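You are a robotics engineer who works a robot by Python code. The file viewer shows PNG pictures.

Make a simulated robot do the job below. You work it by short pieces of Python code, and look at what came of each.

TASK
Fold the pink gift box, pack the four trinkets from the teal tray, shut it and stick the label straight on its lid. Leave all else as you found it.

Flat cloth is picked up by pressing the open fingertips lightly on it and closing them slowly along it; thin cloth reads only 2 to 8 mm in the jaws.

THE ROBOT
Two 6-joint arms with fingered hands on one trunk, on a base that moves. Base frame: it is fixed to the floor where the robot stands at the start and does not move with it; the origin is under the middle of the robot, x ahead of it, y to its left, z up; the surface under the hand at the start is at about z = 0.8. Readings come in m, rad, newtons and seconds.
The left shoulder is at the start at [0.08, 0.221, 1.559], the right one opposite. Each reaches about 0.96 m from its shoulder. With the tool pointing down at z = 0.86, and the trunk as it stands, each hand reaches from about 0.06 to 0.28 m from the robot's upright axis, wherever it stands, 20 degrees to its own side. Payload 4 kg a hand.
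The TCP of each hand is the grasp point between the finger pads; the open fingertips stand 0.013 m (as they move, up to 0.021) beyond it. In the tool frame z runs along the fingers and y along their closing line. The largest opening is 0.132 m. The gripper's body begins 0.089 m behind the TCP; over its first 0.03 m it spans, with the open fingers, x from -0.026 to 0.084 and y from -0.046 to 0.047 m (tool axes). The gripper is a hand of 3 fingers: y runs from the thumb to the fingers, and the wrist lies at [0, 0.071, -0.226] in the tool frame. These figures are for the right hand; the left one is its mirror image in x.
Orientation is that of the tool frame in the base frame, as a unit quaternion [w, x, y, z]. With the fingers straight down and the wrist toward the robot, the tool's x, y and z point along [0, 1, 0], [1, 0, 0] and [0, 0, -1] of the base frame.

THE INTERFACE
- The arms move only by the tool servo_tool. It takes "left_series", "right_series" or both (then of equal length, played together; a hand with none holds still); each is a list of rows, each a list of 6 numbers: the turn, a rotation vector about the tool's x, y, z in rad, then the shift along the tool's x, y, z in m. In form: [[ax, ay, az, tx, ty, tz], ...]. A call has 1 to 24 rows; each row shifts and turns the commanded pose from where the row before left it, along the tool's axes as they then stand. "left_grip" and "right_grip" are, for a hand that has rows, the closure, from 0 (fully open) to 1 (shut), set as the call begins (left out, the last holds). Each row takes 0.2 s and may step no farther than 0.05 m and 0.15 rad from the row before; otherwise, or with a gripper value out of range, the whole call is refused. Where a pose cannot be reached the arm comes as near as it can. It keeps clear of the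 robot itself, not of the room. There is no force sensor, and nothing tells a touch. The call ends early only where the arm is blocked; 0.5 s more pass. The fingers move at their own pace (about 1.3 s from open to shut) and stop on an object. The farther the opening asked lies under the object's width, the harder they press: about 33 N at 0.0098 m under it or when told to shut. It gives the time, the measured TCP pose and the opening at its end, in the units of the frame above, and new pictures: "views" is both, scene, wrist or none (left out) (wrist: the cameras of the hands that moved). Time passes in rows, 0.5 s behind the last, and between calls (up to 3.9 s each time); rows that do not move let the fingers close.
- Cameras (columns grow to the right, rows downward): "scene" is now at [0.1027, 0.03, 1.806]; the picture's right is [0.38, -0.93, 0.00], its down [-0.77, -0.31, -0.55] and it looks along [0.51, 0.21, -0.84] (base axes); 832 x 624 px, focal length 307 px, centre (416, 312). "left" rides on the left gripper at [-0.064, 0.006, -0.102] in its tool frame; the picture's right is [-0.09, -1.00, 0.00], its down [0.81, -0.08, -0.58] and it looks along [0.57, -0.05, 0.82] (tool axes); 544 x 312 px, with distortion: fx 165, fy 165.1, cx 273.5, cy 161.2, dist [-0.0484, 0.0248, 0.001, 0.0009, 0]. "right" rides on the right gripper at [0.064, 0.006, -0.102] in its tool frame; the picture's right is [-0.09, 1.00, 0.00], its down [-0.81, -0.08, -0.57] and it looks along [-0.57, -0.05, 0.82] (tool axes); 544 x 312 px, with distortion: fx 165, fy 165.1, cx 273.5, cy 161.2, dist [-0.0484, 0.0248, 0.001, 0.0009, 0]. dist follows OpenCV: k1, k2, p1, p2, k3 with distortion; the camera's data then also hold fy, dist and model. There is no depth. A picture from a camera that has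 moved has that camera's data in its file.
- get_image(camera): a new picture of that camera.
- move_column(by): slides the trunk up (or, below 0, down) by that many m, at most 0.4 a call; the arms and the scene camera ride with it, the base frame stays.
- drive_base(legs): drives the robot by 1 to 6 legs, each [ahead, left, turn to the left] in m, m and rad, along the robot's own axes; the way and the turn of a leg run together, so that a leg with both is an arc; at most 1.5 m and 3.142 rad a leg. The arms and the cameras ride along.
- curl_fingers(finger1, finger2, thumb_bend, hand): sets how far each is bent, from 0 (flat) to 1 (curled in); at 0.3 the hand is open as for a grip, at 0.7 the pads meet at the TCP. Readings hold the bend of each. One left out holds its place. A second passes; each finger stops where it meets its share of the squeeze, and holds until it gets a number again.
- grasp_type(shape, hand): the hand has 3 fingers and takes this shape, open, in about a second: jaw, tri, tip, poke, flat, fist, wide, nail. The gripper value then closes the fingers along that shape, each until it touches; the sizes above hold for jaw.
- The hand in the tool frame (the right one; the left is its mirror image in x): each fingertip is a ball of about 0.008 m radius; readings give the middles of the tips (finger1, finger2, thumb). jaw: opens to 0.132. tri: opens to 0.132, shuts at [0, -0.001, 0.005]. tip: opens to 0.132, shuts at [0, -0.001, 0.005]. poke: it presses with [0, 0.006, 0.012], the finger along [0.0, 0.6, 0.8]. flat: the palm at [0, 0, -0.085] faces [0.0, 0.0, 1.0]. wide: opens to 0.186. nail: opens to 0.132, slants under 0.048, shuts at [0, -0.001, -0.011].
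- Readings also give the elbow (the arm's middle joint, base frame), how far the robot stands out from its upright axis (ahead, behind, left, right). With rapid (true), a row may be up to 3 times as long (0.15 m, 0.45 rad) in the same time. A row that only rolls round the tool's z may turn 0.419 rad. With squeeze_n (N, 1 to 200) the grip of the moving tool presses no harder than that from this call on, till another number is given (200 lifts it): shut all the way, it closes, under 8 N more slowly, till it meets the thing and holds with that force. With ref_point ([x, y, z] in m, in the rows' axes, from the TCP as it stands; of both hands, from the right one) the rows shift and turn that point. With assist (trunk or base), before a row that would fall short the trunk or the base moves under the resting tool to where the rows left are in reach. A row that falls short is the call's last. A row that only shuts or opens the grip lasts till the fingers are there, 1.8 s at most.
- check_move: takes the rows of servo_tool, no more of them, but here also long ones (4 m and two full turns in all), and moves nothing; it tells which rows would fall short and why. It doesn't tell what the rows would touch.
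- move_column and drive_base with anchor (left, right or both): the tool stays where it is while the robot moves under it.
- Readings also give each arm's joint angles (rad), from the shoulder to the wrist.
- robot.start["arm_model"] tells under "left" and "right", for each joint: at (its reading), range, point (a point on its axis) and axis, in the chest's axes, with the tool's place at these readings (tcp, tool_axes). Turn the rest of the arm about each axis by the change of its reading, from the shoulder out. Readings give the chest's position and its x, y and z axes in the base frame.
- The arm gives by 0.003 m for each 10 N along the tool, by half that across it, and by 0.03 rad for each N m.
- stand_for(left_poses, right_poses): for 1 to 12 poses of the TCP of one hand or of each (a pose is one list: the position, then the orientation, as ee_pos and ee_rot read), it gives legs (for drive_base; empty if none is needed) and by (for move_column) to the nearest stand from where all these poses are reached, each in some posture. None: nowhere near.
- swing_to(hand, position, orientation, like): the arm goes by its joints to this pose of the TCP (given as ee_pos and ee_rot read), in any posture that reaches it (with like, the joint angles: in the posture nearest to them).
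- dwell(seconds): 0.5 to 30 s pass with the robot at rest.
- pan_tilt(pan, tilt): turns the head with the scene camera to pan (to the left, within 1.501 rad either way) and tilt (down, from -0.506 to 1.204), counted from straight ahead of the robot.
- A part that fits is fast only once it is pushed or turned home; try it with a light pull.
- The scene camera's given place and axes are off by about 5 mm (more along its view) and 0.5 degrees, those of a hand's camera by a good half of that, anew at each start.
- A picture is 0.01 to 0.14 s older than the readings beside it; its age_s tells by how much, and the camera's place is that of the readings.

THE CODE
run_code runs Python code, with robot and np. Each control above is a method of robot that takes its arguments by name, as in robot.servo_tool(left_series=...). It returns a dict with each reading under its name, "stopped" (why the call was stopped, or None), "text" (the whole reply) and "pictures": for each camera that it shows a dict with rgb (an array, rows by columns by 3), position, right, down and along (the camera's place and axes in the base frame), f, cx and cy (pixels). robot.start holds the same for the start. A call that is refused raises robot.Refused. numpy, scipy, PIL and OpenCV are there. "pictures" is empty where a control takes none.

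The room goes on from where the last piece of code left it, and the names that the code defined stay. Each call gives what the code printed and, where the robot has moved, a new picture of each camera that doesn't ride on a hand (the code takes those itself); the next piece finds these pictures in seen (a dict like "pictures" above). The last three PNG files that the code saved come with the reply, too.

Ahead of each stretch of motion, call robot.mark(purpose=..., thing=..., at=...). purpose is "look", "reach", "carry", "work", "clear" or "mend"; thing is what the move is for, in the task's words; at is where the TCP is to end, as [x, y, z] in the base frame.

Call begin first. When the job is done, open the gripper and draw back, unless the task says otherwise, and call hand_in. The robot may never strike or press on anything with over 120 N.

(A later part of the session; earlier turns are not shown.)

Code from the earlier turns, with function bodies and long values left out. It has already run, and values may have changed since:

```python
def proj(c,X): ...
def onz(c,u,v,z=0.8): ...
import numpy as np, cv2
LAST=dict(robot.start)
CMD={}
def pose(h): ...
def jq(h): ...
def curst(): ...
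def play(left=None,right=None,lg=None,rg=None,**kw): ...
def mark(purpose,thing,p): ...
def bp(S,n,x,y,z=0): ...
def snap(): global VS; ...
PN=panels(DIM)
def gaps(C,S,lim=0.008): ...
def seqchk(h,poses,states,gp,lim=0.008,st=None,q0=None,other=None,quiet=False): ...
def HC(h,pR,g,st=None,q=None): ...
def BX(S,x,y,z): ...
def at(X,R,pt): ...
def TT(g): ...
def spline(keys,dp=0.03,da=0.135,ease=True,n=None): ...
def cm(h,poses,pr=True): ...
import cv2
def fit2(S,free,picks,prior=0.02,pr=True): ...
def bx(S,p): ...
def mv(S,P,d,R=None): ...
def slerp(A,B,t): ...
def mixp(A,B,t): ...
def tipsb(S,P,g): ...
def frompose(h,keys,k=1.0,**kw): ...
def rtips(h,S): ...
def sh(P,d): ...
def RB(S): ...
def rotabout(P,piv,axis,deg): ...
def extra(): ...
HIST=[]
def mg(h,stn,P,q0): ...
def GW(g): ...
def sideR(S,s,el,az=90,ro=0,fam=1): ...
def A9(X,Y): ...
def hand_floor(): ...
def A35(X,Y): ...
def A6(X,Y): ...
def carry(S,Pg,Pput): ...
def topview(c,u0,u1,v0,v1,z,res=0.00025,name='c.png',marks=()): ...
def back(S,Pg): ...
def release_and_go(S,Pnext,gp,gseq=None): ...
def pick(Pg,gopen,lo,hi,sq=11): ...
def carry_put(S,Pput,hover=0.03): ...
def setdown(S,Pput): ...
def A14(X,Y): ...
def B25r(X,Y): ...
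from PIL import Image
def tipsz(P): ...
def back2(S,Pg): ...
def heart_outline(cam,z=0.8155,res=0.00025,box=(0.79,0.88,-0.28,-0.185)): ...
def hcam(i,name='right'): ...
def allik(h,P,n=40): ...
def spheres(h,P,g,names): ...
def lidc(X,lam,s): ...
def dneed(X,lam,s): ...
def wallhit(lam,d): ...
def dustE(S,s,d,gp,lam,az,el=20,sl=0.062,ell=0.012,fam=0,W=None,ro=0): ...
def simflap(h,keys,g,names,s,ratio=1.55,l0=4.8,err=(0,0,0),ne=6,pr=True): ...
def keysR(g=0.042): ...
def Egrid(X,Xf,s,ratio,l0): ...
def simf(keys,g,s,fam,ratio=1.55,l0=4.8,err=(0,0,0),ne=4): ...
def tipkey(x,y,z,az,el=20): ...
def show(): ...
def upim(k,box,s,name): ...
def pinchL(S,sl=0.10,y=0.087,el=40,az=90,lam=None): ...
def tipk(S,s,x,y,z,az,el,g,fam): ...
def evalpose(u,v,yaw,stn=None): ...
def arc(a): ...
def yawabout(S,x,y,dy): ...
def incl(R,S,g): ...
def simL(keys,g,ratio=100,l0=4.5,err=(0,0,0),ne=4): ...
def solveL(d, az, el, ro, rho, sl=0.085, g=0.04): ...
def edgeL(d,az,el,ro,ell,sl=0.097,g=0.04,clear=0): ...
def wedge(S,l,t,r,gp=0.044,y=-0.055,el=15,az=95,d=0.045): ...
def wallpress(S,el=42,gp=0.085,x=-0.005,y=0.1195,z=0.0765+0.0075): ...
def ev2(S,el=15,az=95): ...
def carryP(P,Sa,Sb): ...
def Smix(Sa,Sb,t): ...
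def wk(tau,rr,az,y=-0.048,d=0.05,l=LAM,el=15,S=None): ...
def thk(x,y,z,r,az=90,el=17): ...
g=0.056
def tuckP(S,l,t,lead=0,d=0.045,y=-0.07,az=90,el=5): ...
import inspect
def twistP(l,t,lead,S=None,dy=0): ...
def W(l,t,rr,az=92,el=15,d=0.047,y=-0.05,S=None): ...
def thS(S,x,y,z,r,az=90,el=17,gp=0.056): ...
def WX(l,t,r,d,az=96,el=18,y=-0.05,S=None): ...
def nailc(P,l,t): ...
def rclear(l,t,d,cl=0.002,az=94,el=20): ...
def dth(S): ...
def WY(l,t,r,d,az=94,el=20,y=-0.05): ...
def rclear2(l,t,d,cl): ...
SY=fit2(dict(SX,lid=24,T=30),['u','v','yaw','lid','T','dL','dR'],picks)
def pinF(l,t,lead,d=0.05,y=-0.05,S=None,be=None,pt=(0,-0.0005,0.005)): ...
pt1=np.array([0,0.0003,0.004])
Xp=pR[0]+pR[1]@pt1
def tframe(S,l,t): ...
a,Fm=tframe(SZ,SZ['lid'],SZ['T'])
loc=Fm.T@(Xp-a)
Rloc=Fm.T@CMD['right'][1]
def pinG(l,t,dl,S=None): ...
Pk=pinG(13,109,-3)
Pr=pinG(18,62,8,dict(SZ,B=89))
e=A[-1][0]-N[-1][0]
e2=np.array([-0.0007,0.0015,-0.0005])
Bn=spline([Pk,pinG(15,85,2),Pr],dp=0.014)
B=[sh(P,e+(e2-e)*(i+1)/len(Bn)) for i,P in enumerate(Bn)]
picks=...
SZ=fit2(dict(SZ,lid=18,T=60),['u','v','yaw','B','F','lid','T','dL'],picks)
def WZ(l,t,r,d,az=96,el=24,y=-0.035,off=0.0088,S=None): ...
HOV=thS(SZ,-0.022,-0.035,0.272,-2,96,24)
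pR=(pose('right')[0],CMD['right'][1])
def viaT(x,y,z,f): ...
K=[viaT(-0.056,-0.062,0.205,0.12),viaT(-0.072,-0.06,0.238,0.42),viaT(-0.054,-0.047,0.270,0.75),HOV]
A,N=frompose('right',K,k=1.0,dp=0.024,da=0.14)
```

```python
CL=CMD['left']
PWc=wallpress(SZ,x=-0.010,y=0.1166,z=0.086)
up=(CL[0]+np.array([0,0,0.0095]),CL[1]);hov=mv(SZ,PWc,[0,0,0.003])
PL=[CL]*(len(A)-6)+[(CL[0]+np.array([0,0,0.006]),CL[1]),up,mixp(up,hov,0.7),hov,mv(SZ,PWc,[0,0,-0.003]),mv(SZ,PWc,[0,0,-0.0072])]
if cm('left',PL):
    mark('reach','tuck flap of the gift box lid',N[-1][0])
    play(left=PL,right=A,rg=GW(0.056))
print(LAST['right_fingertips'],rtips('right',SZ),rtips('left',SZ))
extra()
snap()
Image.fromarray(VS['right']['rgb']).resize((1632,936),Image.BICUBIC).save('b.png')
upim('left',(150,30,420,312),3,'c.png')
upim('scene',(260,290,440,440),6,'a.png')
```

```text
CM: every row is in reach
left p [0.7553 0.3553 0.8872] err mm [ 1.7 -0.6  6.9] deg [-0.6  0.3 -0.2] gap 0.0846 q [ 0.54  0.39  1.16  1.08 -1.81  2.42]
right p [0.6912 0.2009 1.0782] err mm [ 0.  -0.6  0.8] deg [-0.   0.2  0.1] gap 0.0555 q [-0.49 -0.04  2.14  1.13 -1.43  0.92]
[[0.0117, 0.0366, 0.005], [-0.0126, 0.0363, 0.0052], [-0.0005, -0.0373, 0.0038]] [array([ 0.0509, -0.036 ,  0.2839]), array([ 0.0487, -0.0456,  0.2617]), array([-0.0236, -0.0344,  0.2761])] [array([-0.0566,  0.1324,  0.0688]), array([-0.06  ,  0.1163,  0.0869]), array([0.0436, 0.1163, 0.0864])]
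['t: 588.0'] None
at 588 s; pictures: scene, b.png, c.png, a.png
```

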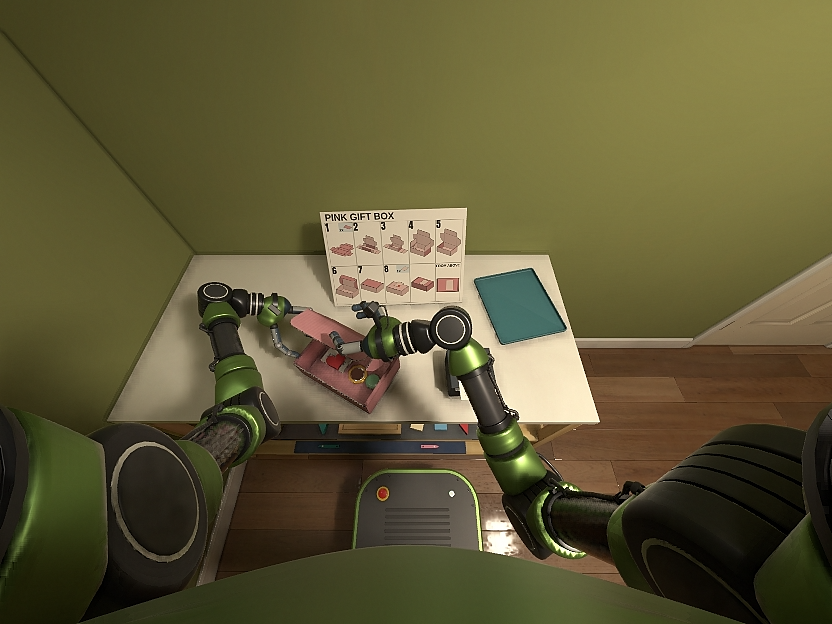

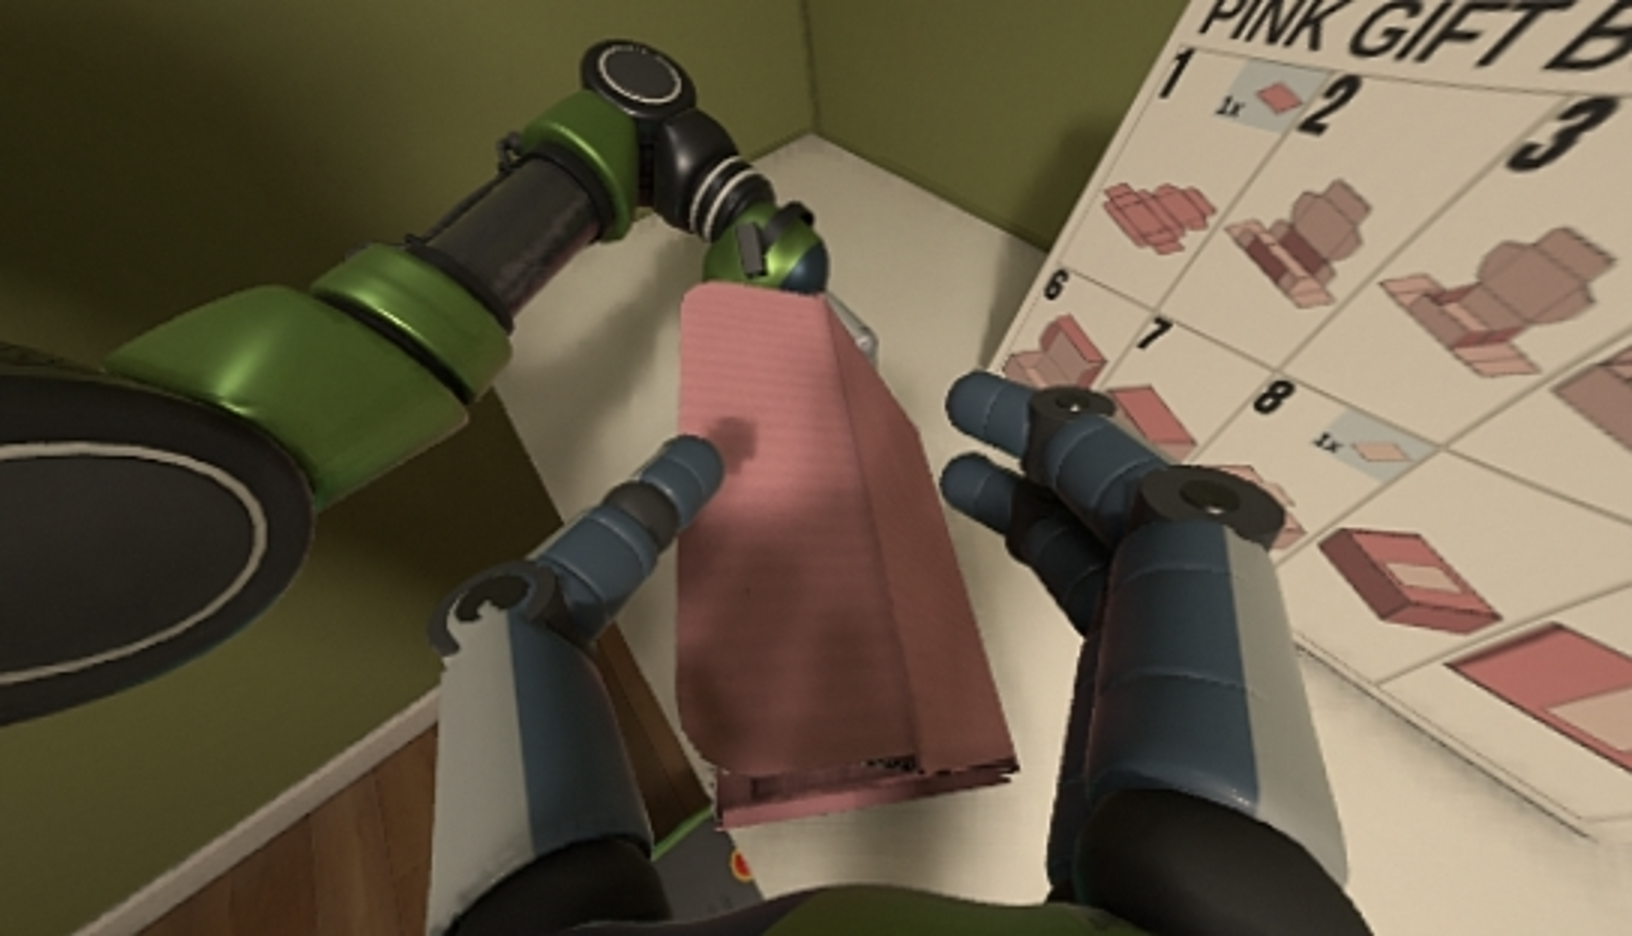

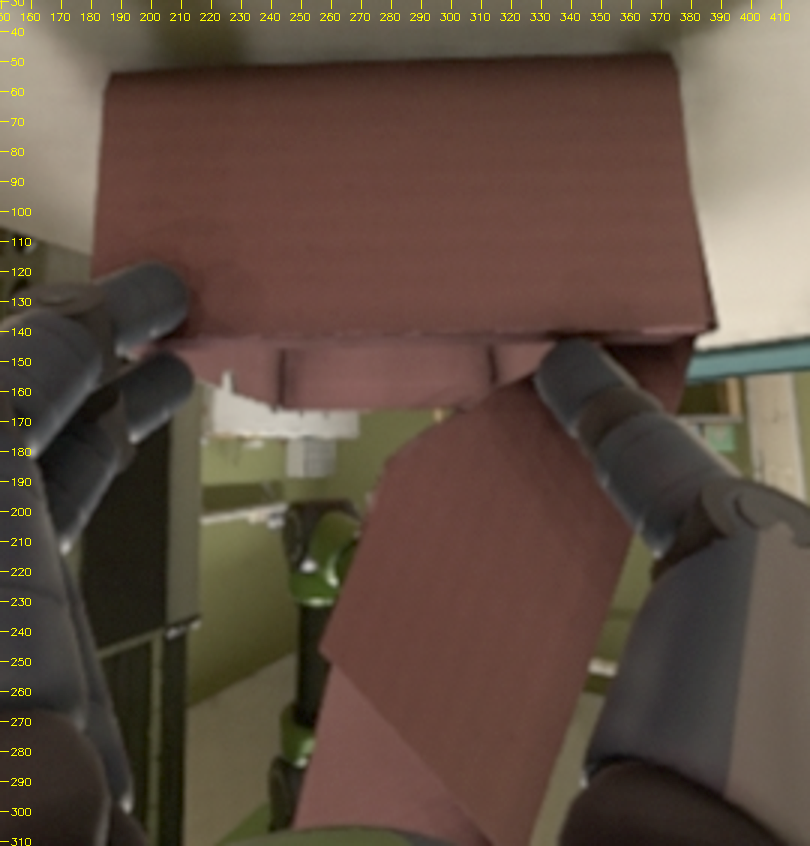

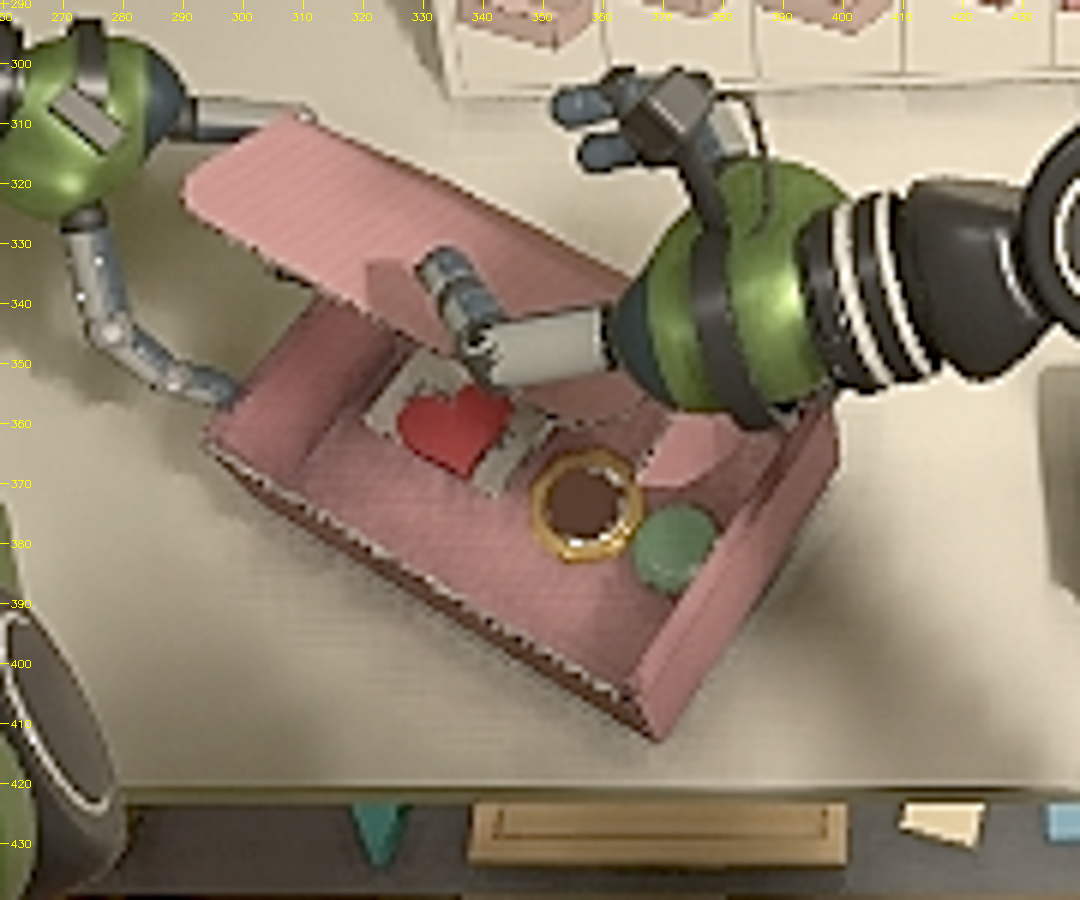

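```python
picks=[('right','lid',(0.3027,-0.1073),307,257),('right','lid',(0.3027,0.1073),274.5,97.5),('right','lid',(0.1522,-0.1073),338,254),
('right','T',('e',(0.3724,0.08),(0.3724,-0.08)),227,120),('right','T',('e',(0.3724,0.08),(0.3724,-0.08)),226,220),
('scene','lid',(0.3027,0.1073),306.7,307.8),('scene','T',('e',(0.3724,0.08),(0.3724,-0.08)),315,338.5),('scene','F',(-0.1527,0.1151),293.5,362.7),('scene','F',(-0.1527,-0.1151),364.7,406.3),
('left','dL',(0.2717,0.1736),256,246),('left','T',('e',(0.3724,0.08),(0.3724,-0.08)),253,283),('left','dL',('e',(0.1542,0.1073),(0.2967,0.1073)),338,275),
('left','base',(-0.0772,0.12,-0.001),185.5,53.7),('left','base',(0.0772,0.12,-0.001),375,47),('left','base',(0.0752,0.12,0.076),385.5,139)]
SZ=fit2(dict(SZ,lid=23,T=50),['u','v','yaw','B','lid','T','dL'],picks)
print(dth(SZ),rtips('left',SZ))
def rclear3(l,t,d,cl,**kw):
    r=l-60.
    while True:
        G=gaps(HC('right',WZ(l,t,r,d,**kw),g,q=jq('right')),dict(SZ,lid=l,T=t),0.02)
        if min([v for k,v in G.items() if k[0].startswith('f') and k[1] in('lid','T')]+[1])>=cl: return r
        r+=1
KEYZ=[]
for l,t,d,cl in [(SZ['lid'],SZ['T'],0.059,0.004),(32,64,0.058,0.004),(39,80,0.057,0.003),(43,96,0.055,0.0),(47,109,0.053,-0.002),(56,109,0.053,-0.002),(65,109,0.053,-0.002),(70,107,0.053,-0.002)]:
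    r=rclear3(l,t,d,cl);P=WZ(l,t,r,d);KEYZ.append((l,t,r,d))
    m,q_=mg('right',curst(),P,jq('right'))
    S_=dict(SZ,lid=l,T=t)
    G=gaps(HC('right',P,g,q=q_),S_,0.01);GL=gaps(HC('left',pose('left'),0.085),S_,0.004)
    print(round(l),round(t),round(r),d,'m %.2f'%m,{k[0]+'-'+k[1]:round(float(v)*1000,1) for k,v in G.items()},tipsb(SZ,P,g)[2],'tip',np.round(bx(SZ,bp(S_,'T',0.3724,0)),4),'L',{k[0]+'-'+k[1]:round(float(v)*1000,1) for k,v in GL.items() if k[1] in('lid','dL','T')})
```

```text
{'u': 0.6989, 'v': 0.2434, 'yaw': -30.4455, 'B': 85.1631, 'lid': 27.2196, 'T': 45.0346, 'dL': 96.5431} res [ 1.1  0.3 -0.2 -0.6  0.9 -2.3 -0.5 -1.7  0.1 -0.1 -0.4  0.3  0.5 -1.  -0.2  0.6  0.4 -0.3 -0.3  2.3 -2.   1.  -0.5 -3.1  0.1]
(0.0684, 0.0389) [array([-0.0567,  0.1325,  0.0688]), array([-0.06  ,  0.1164,  0.0869]), array([0.0436, 0.1175, 0.0864])]
27 45 -15 0.059 m 0.57 {'f22-lid': 4.1, 'f22-T': 6.7, 'th1-T': 3.8, 'th2-T': -2.5} [-0.0249 -0.035   0.2447] tip [-0.0381  0.      0.2407] L {'th2-dL': 2.8}
32 64 7 0.058 m 0.48 {'f22-lid': 4.6, 'f22-T': 7.1, 'th1-T': 4.1, 'th2-T': -2.5} [-0.0433 -0.035   0.2163] tip [-0.0549  0.      0.2072] L {'th2-dL': 2.5}
39 80 23 0.057 m 0.48 {'f22-lid': 3.0, 'f22-T': 7.5, 'th1-T': 5.5, 'th2-T': -2.6} [-0.0566 -0.035   0.184 ] tip [-0.0646  0.      0.1707] L {'th2-dL': 2.1}
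43 96 23 0.055 m 0.54 {'f12-lid': 6.8, 'f20-lid': 7.4, 'f21-lid': 9.5, 'f22-lid': 0.1, 'th1-T': 9.0, 'th2-T': -3.0} [-0.0551 -0.035   0.1611] tip [-0.0595  0.      0.1445] L {'th2-dL': 1.8}
47 109 20 0.053 m 0.60 {'f12-lid': 7.8, 'f20-lid': 9.0, 'f21-lid': 8.8, 'f22-lid': -1.4, 'th2-T': -3.2} [-0.0508 -0.035   0.1441] tip [-0.0511  0.      0.1252] L {'th2-dL': 1.5}
56 109 29 0.053 m 0.62 {'f12-lid': 7.8, 'f20-lid': 9.0, 'f21-lid': 8.8, 'f22-lid': -1.4, 'th2-T': -3.2} [-0.06   -0.035   0.1222] tip [-0.0574  0.      0.1035] L {'th2-dL': 0.8}
65 109 38 0.053 m 0.66 {'f12-lid': 7.8, 'f20-lid': 9.0, 'f21-lid': 8.8, 'f22-lid': -1.4, 'th2-T': -3.2} [-0.0656 -0.035   0.0992] tip [-0.0601 -0.      0.0812] L {'th2-dL': 0.1}
70 107 43 0.053 m 0.69 {'f12-lid': 7.5, 'f20-lid': 8.8, 'f21-lid': 8.5, 'f22-lid': -1.7, 'th0-F': 9.8, 'th1-F': 0.2, 'th2-F': 1.7, 'th2-T': -3.2} [-0.069  -0.035   0.0866] tip [-0.0626  0.      0.0689] L {'th2-dL': -0.3}
at 588 s; pictures: none, as the robot has not moved
```

```python
SZ=fit2(dict(SZ,B=87),['u','v','yaw','lid','T','dL'],picks)
KEYZ=[]
for l,t,d,cl in [(SZ['lid'],SZ['T'],0.059,0.004),(38,55,0.0585,0.004),(46,68,0.0575,0.003),(49,82,0.055,0.001),(51,96,0.050,-0.001),(52,109,0.045,-0.002),(60,109,0.044,-0.002),(67,109,0.044,-0.002),(72,107,0.044,-0.002)]:
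    r=rclear3(l,t,d,cl);P=WZ(l,t,r,d);KEYZ.append((l,t,r,d))
    m,q_=mg('right',curst(),P,jq('right'))
    S_=dict(SZ,lid=l,T=t)
    G=gaps(HC('right',P,g,q=q_),S_,0.01);GL=gaps(HC('left',pose('left'),0.085),S_,0.01)
    print(round(l),round(t),round(r),d,'m %.2f'%m,{k[0]+'-'+k[1]:round(float(v)*1000,1) for k,v in G.items()},tipsb(SZ,P,g)[2],'tip',np.round(bx(SZ,bp(S_,'T',0.3724,0)),4),'L',{k[0]+'-'+k[1]:round(float(v)*1000,1) for k,v in GL.items() if k[1] in('lid','dL','T')})
```

```text
{'u': 0.6992, 'v': 0.2431, 'yaw': -30.3119, 'lid': 24.5464, 'T': 46.2767, 'dL': 100.1695} res [ 1.6  0.3 -0.3 -1.1 -0.1 -2.2 -0.9 -1.9 -0.  -0.2 -0.4  0.5  0.5 -0.7 -0.4  0.8  0.7 -0.3 -0.8  2.7 -1.8  1.2 -0.5 -2.8  0.1]
25 46 -14 0.059 m 0.56 {'f22-lid': 4.2, 'f22-T': 6.7, 'th1-T': 3.8, 'th2-T': -2.5} [-0.0255 -0.035   0.2453] tip [-0.0387 -0.      0.2412] L {'th2-dL': 4.5}
38 55 7 0.0585 m 0.49 {'f22-lid': 4.5, 'f22-T': 6.9, 'th1-T': 3.9, 'th2-T': -2.5} [-0.0637 -0.035   0.207 ] tip [-0.0749  0.      0.1982] L {'th2-dL': 3.3}
46 68 24 0.0575 m 0.49 {'f22-lid': 3.5, 'f22-T': 7.2, 'th1-T': 4.6, 'th2-T': -2.5} [-0.0784 -0.035   0.1726] tip [-0.0866 -0.      0.16  ] L {'th2-dL': 2.5}
49 82 29 0.055 m 0.53 {'f12-lid': 9.6, 'f22-lid': 1.5, 'th1-T': 7.1, 'th2-T': -2.8} [-0.0759 -0.035   0.1525] tip [-0.0821 -0.      0.1365] L {'th2-dL': 2.2}
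51 96 24 0.05 m 0.58 {'f12-lid': 9.5, 'f22-lid': -0.3, 'th2-T': -3.1} [-0.0672 -0.035   0.1403] tip [-0.0717  0.      0.1192] L {'th2-dL': 1.9}
52 109 17 0.045 m 0.63 {'f21-lid': 9.7, 'f22-lid': -1.2, 'th2-T': -3.3} [-0.0575 -0.035   0.1352] tip [-0.0586 -0.      0.109 ] L {'th2-dL': 1.8}
60 109 23 0.044 m 0.65 {'f21-lid': 9.1, 'f22-lid': -2.0, 'th2-T': -3.3} [-0.0643 -0.035   0.1163] tip [-0.062   0.      0.0892] L {'th2-lid': 7.3, 'th2-dL': 0.9}
67 109 30 0.044 m 0.68 {'f21-lid': 9.1, 'f22-lid': -2.0, 'th2-T': -3.3} [-0.0682 -0.035   0.0983] tip [-0.0626 -0.      0.0717] L {'f22-T': 7.4, 'f22-dL': 8.8, 'th2-lid': 4.1, 'th2-dL': 0.0}
72 107 36 0.044 m 0.71 {'f21-lid': 9.7, 'f22-lid': -1.3, 'th1-F': 1.3, 'th2-F': 2.3, 'th2-T': -3.3} [-0.0712 -0.035   0.0856] tip [-0.0642  0.      0.0593] L {'f22-T': 6.9, 'f22-dL': 6.7, 'th2-lid': 2.5, 'th2-dL': -0.6}
at 588 s; pictures: none, as the robot has not moved
```

```python
KK=[WZ(*k) for k in KEYZ]
KK[0]=WZ(KEYZ[0][0],KEYZ[0][1],-8,0.059)
A,N=frompose('right',KK[:5],k=1.0,dp=0.016,da=0.12)
print(len(A))
if cm('right',A):
    mark('work','tuck flap of the gift box lid',N[-1][0])
    play(right=A)
print(LAST['right_fingertips'],rtips('right',SZ),rtips('left',SZ))
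extra()
snap()
Image.fromarray(VS['right']['rgb']).resize((1632,936),Image.BICUBIC).save('b.png')
upim('left',(150,30,420,312),3,'c.png')
upim('scene',(260,290,440,440),6,'a.png')
```

```text
11
   CM: every row is in reach
left p [0.7553 0.3557 0.8876] err mm [ 1.8 -0.1  7.3] deg [-0.5  0.3 -0.2] gap 0.0873 q [ 0.54  0.4   1.16  1.08 -1.81  2.42]
right p [0.6469 0.2216 0.9584] err mm [-0.9 -3.   1.1] deg [0.2 0.  0.1] gap 0.0566 q [-0.76 -0.23  2.    0.76 -1.04  0.55]
[[0.0117, 0.0366, 0.005], [-0.0126, 0.0363, 0.0052], [-0.0003, -0.0381, 0.0037]] [array([-0.0036, -0.0396,  0.18  ]), array([ 0.0042, -0.0492,  0.159 ]), array([-0.0679, -0.0378,  0.1401])] [array([-0.057 ,  0.1332,  0.0693]), array([-0.0596,  0.1179,  0.0876]), array([0.0434, 0.118 , 0.0877])]
['t: 590.8'] None
at 591 s; pictures: scene, b.png, c.png, a.png
```

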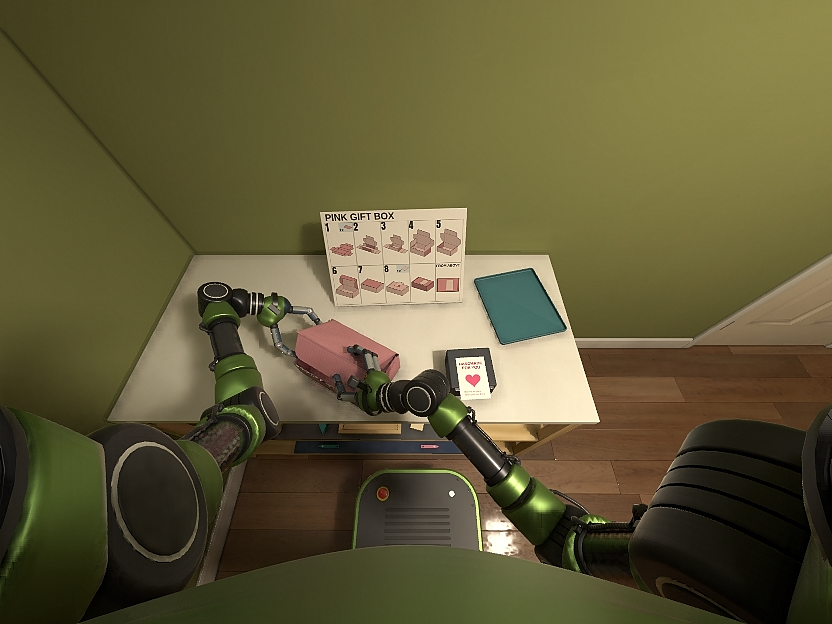

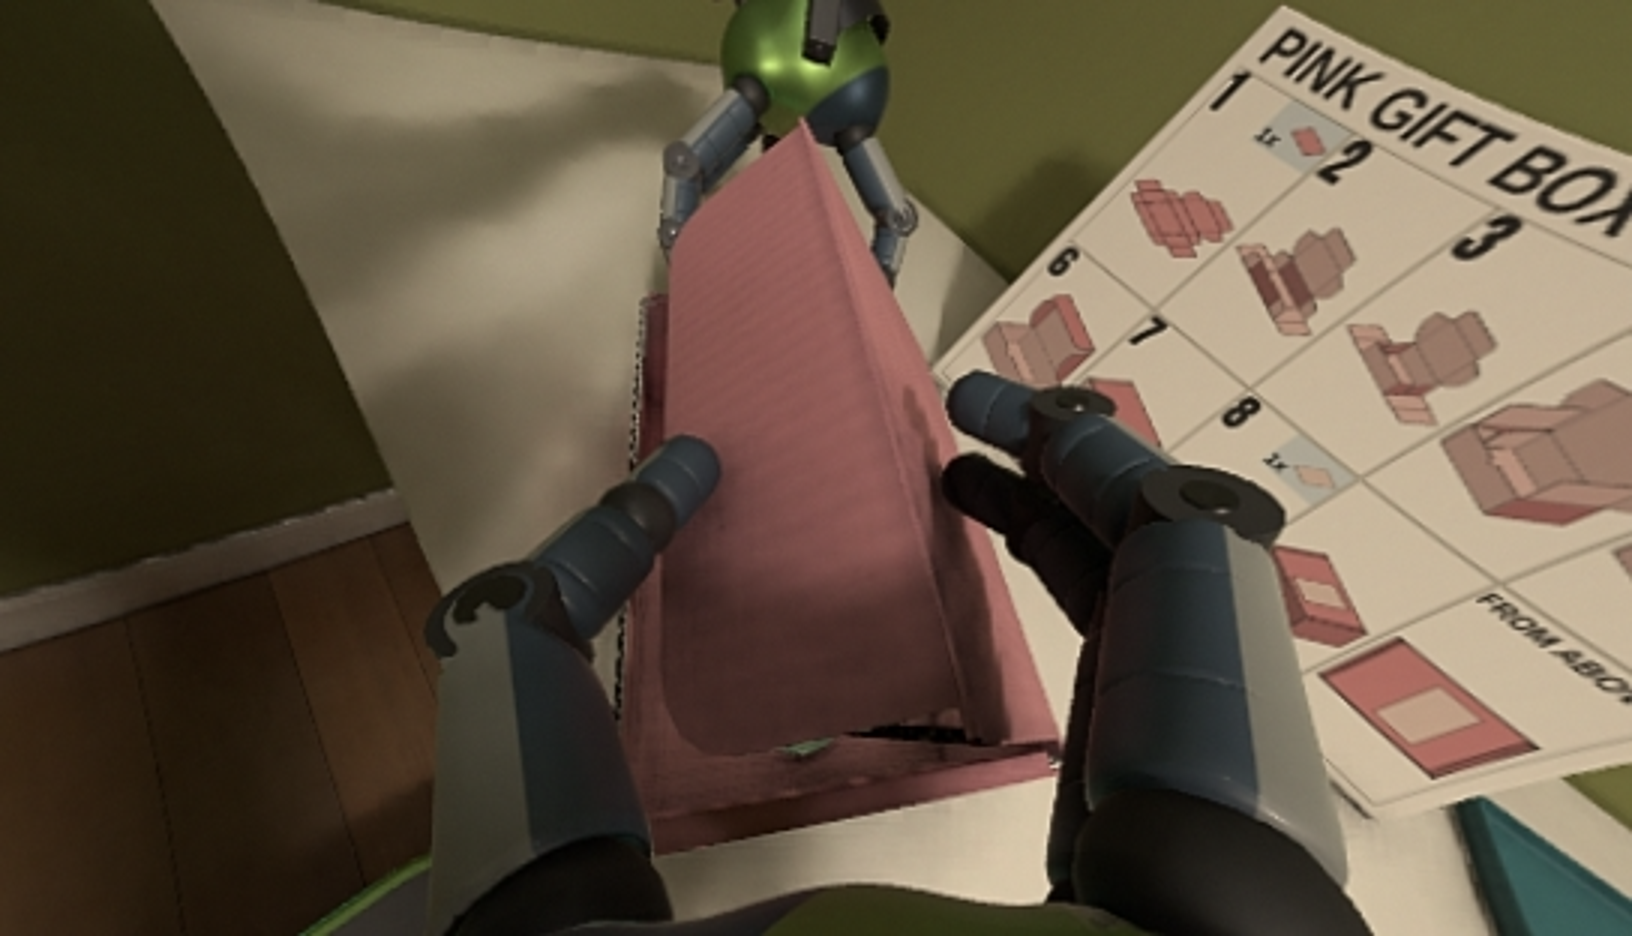

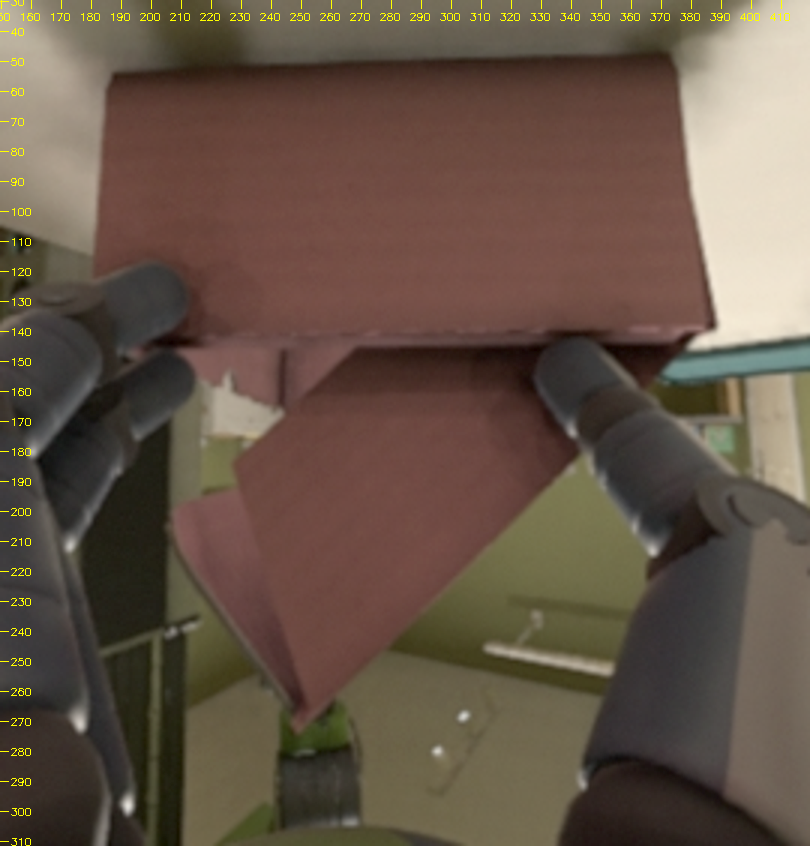

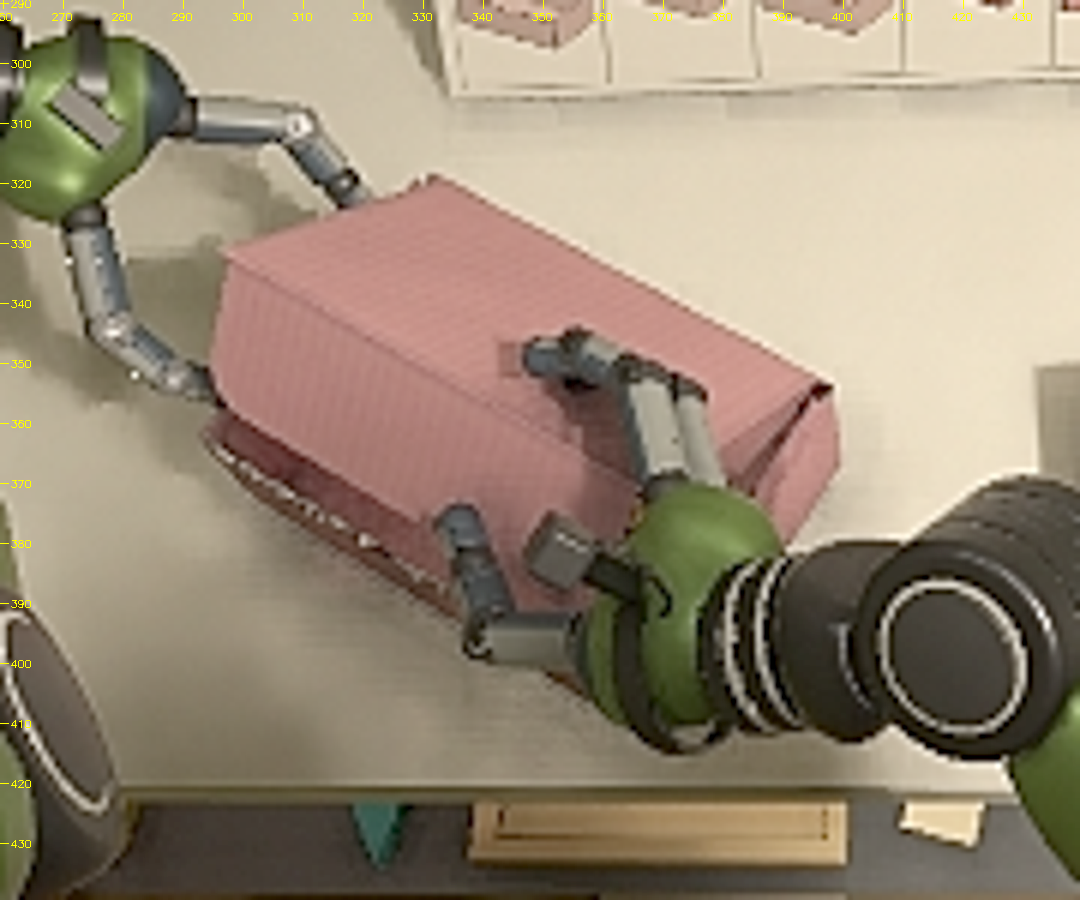

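```python
picks=[('right','lid',(0.3027,-0.1073),327,248),('right','lid',(0.3027,0.1073),267.5,39.5),('right','lid',(0.1522,-0.1073),352,248),
('right','T',('e',(0.3724,0.08),(0.3724,-0.08)),222,110),('right','T',('e',(0.3724,0.08),(0.3724,-0.08)),220.5,215),
('right','F',(-0.1527,0.1151),214.5,100),('right','F',('e',(-0.1527,0.1151),(-0.1527,-0.1151)),206.5,230),
('scene','lid',(0.3027,0.1073),296.7,331.5),('scene','T',('e',(0.3724,0.08),(0.3724,-0.08)),315,368.5),('scene','F',(-0.1527,0.1151),293.5,362.7),('scene','B',(0.1522,-0.1151),398,353.5),
('left','dL',(0.2717,0.1736),227.5,184),('left','lid',(0.3027,0.1073),248,273),('left','T',('e',(0.3027,0.1027),(0.3524,0.1027)),225,236),('left','dL',('e',(0.1542,0.1073),(0.2967,0.1073)),300,224),
('left','base',(-0.0772,0.12,-0.001),185.5,53.7),('left','base',(0.0772,0.12,-0.001),375,47),('left','base',(0.0752,0.12,0.076),385.5,139)]
SQ=fit2(dict(SZ,lid=51,T=96),['u','v','yaw','F','lid','T','dL'],picks)
print(dth(SQ))
t_=rtips('right',SQ)[1];a=bx(SQ,bp(SQ,'lid',0.3027,0));b=bx(SQ,bp(SQ,'lid',0.1522,0));e=(b-a)/np.linalg.norm(b-a);print('f2 along',(t_-a)@e,'off',(t_-a)@np.array([-e[2],0,e[0]]))
print('F top',np.round(bx(SQ,bp(SQ,'F',-0.1527,0)),4))
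```

```text
{'u': 0.6989, 'v': 0.242, 'yaw': -30.1543, 'F': 86.5789, 'lid': 49.8473, 'T': 94.3931, 'dL': 101.7252} res [-0.2 -2.3  0.1 -1.4  1.  -2.5  0.7 -0.5  0.5 -1.  -0.1  0.5  0.2  0.4  0.7  1.   0.4  0.9 -0.1  0.3  1.  -1.1  0.1 -1.8  4.1 -0.4  0.1  0.7 -4.1  0.1]
(0.0542, 0.0073)
f2 along 0.036566999498800795 off 0.008469703131276818
F top [-0.0817  0.      0.0754]
at 591 s; pictures: none, as the robot has not moved
```

```python
cs=hcam(-2,'scene')
def onzb(cam,px,py,z):
    return np.round(bx(SQ,onz(cam,px,py,0.8015+z)),4)
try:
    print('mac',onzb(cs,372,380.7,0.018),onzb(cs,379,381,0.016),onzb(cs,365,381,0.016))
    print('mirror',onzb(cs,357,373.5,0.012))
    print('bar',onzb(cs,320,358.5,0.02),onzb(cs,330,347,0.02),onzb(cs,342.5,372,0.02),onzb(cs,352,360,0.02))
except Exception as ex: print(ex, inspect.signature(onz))
cr=hcam(-3,'right')
picksM=[(95,213),(102,170)]
for px,py in picksM: print(onzb(cr,px,py,0.018))
for px,py in [(85,231),(100,226),(115,221),(105,76),(145,97)]: print(px,py,onzb(cr,px,py,0.014))
for dd in (100,105): print(dd,np.round([bx(SQ,bp(dict(SQ,lid=93,dR=dd),'dR',*p)) for p in PN['dR'][3]],4))
```

```text
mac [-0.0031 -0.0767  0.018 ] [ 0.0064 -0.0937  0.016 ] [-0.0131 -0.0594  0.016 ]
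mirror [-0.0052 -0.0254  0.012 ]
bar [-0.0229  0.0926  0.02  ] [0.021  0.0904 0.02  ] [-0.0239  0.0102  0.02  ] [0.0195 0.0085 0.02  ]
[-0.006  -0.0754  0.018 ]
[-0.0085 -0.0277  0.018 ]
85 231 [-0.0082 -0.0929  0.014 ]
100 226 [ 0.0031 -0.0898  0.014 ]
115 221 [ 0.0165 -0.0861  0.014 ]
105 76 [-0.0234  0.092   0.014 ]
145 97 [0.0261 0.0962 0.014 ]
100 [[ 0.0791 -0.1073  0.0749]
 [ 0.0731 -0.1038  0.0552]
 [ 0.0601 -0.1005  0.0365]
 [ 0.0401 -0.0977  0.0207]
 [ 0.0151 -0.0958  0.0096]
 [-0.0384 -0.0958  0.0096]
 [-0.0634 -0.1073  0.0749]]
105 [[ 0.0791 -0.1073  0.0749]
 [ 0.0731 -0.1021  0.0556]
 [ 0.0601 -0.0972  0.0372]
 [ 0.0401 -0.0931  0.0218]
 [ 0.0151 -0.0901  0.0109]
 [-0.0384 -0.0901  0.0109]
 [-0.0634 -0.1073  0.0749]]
at 591 s; pictures: none, as the robot has not moved
```

```python
for i in range(-12,0):
    x=[y for y in HIST[i] if isinstance(y,dict) and 't' in y];print(i,x[0]['t'] if x else None,end=' | ')
def boxtop(cam,S,z,x0,x1,y0,y1,res=0.0002):
    xs=np.arange(x1,x0,-res);ys=np.arange(y1,y0,-res);X,Y=np.meshgrid(xs,ys,indexing='ij')
    Pw=np.stack([X,Y,np.full_like(X,z)],-1).reshape(-1,3)@RB(S).T+np.array([S['u'],S['v'],S['z']])
    Q=proj(cam,Pw).reshape(*X.shape,2).astype(np.float32)
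    im=cv2.remap(cam['rgb'],Q[...,0],Q[...,1],cv2.INTER_CUBIC);im=(255*(im/255.)**0.65).astype(np.uint8).copy()
    for x in np.arange(np.ceil(x0/0.02)*0.02,x1,0.02):
        r=int((x1-x)/res);im[min(r,len(im)-1),::4]=(255,255,0);cv2.putText(im,'%.2f'%x,(2,r-2),0,0.45,(255,255,0),1)
    for y in np.arange(np.ceil(y0/0.01)*0.01,y1,0.01):
        k=int((y1-y)/res)
        if k<im.shape[1]: im[::6,k]=(255,255,0);cv2.putText(im,'%.2f'%y,(k+2,12),0,0.4,(255,255,0),1)
    return im
S584=dict(SZ,u=0.7004,v=0.2434,yaw=-29.8)
i584=[i for i in range(-12,0) if abs([y for y in HIST[i] if isinstance(y,dict) and 't' in y][0]['t']-584.2)<0.2][0]
i579=[i for i in range(-12,0) if abs([y for y in HIST[i] if isinstance(y,dict) and 't' in y][0]['t']-579.2)<0.2][0]
ims=[boxtop(hcam(i584,'right'),S584,0.018,-0.05,0.05,-0.12,0.125),boxtop(hcam(i579,'right'),SY,0.018,-0.05,0.05,-0.12,0.125),boxtop(cs,SQ,0.018,-0.05,0.05,-0.12,0.125)]
Image.fromarray(np.vstack(ims)).save('a.png')
```

```text
-12 561.5 | -11 564.2 | -10 567.5 | -9 569.3 | -8 572.0 | -7 573.6 | -6 575.9 | -5 579.2 | -4 581.7 | -3 584.2 | -2 588.0 | -1 590.8 |
at 591 s; pictures: a.png
```

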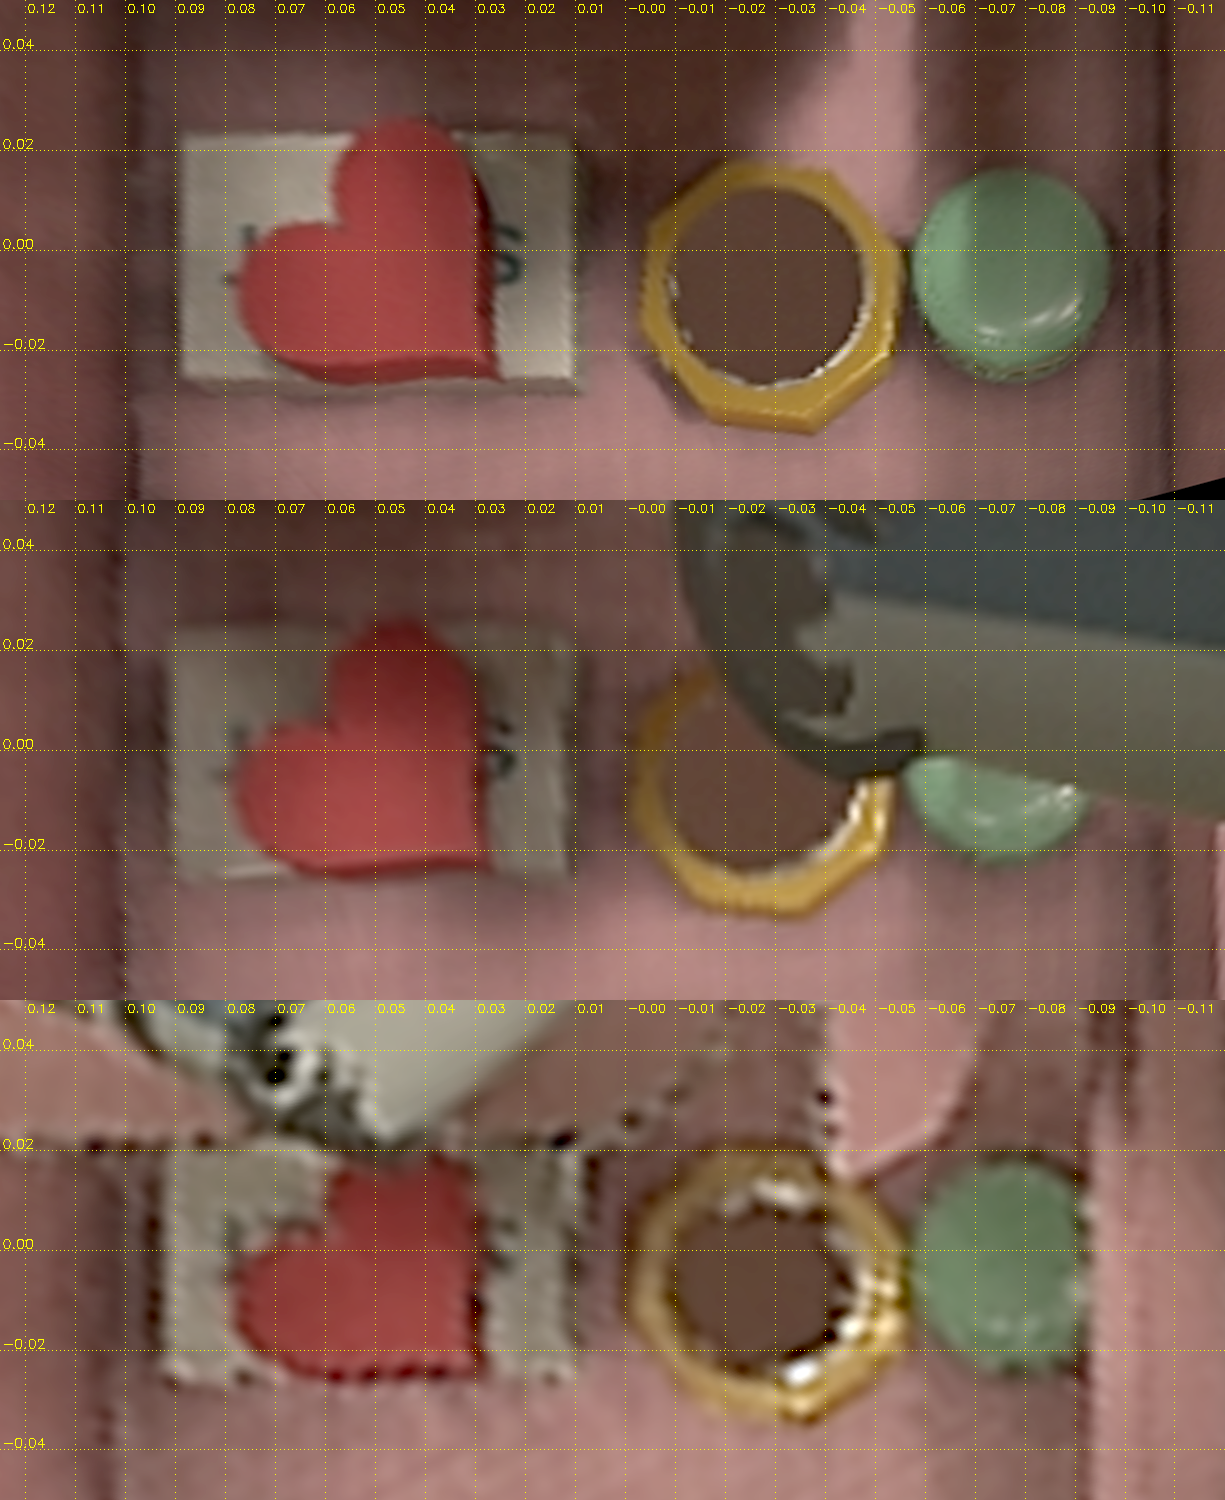

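```python
c584=hcam(i584,'right');c579=hcam(i579,'right');c582=hcam(-4,'right');c576=hcam(-6,'right')
def ovl(cam,S,panels,box,s):
    im=np.array(Image.fromarray(cam['rgb']).crop(box).resize(((box[2]-box[0])*s,(box[3]-box[1])*s),Image.BICUBIC));im=(255*(im/255.)**0.65).astype(np.uint8).copy()
    for n,kw,col in panels:
        S_=dict(S,**kw);V=PN[n][3];Pp=np.array([bp(S_,n,*p) for p in list(V)+[V[0]]])
        Pp=np.concatenate([Pp[i]+(Pp[i+1]-Pp[i])*np.linspace(0,1,8)[:,None] for i in range(len(V))])
        Q=(proj(cam,Pp)-np.array(box[:2])+0.5)*s
        cv2.polylines(im,[np.round(Q*8).astype(np.int32)],False,col,1,cv2.LINE_AA,3)
    return im
pans=[('dR',dict(dR=95),(0,255,0)),('dR',dict(dR=105),(0,255,255)),('lid',{},(255,255,0))]
a1=ovl(c576,SY,pans,(190,160,300,230),9)
a2=ovl(c582,dict(SZ,u=0.7001,v=0.2434,yaw=-29.6,B=86.95,lid=9.3,T=97),pans,(130,200,295,270),6)
a3=ovl(cs,dict(SZ),pans,(350,335,405,385),12)
Wd=max(a.shape[1] for a in(a1,a2,a3))
Image.fromarray(np.vstack([np.pad(a,((0,0),(0,Wd-a.shape[1]),(0,0))) for a in(a1,a2,a3)])).save('a.png')
```

```text
at 591 s; pictures: a.png
```

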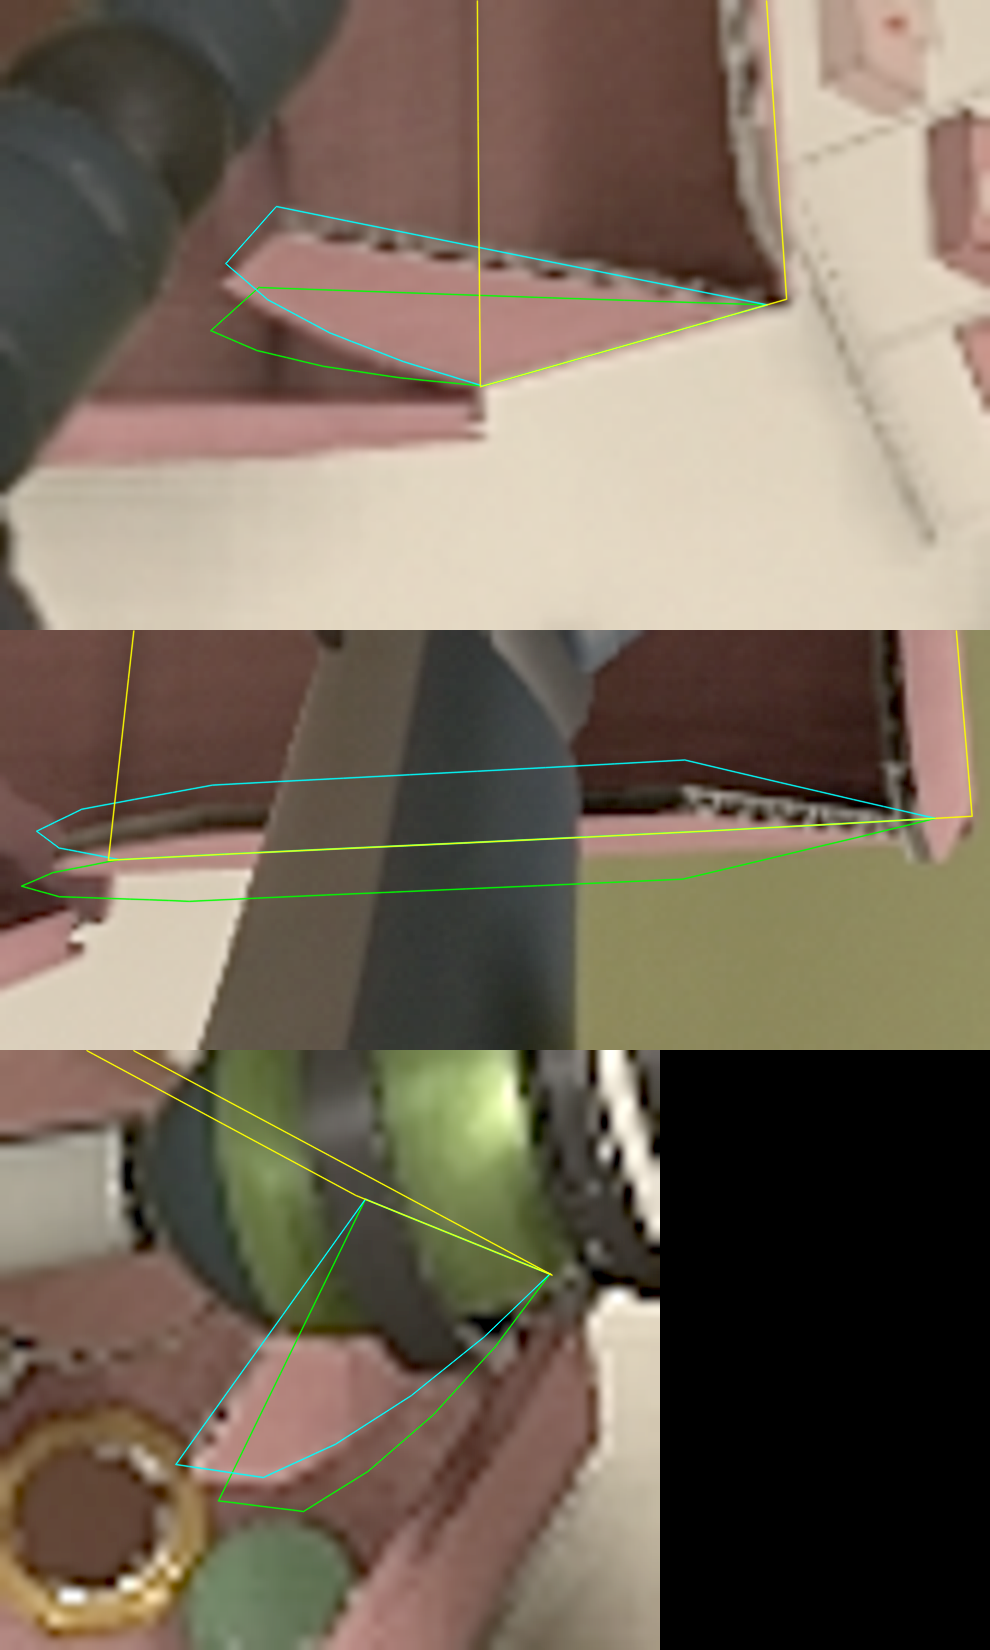

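```python
cand=[]
for i in range(len(HIST)):
    tt=[y for y in HIST[i] if isinstance(y,dict) and 't' in y]
    for nm in('left','right'):
        cam=hcam(i,nm)
        if cam is None: continue
        a=cam['rgb'].astype(int);hsv=cv2.cvtColor(cam['rgb'],cv2.COLOR_RGB2HSV)
        m=((hsv[...,0]>55)&(hsv[...,0]<80)&(hsv[...,1]>45)&(hsv[...,1]<140)&(hsv[...,2]>55)).astype(np.uint8)
        m=cv2.morphologyEx(m,cv2.MORPH_OPEN,np.ones((5,5),np.uint8))
        n,lab,stt,cen=cv2.connectedComponentsWithStats(m)
        if n>1:
            j=1+np.argmax(stt[1:,4])
            if stt[j,4]>250: cand.append((int(stt[j,4]),i,nm,tt[0]['t'] if tt else 0,cen[j],stt[j,2]/stt[j,3]))
cand=[c_ for c_ in cand if c_[3]>400]
print([(c_[0],c_[1],c_[2],c_[3],round(c_[5],2)) for c_ in cand])
sel=[];seen_t=set()
for c_ in sorted(cand,key=lambda x:-x[0]):
    if (c_[3],c_[2]) in seen_t: continue
    seen_t.add((c_[3],c_[2]));sel.append(c_)
tiles=[]
for c_ in sel[:12]:
    cam=hcam(c_[1],c_[2]);x,y=c_[4];im=Image.fromarray(cam['rgb']).crop((int(x-45),int(y-45),int(x+45),int(y+45))).resize((360,360),Image.BICUBIC)
    a=(255*(np.array(im)/255.)**0.7).astype(np.uint8).copy();cv2.putText(a,'%d %s %.0f'%c_[1:4],(4,16),0,0.5,(255,255,0),1);tiles.append(a)
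while len(tiles)%4: tiles.append(np.zeros((360,360,3),np.uint8))
Image.fromarray(np.vstack([np.hstack(tiles[i:i+4]) for i in range(0,len(tiles),4)])).save('a.png')
```

```text
[(331, 78, 'right', 437.2, np.float64(0.5)), (470, 79, 'right', 440.3, np.float64(0.42)), (431, 87, 'right', 463.4, np.float64(1.0)), (1241, 88, 'right', 466.8, np.float64(1.39)), (834, 89, 'right', 468.0, np.float64(0.9))]
at 591 s; pictures: a.png
```

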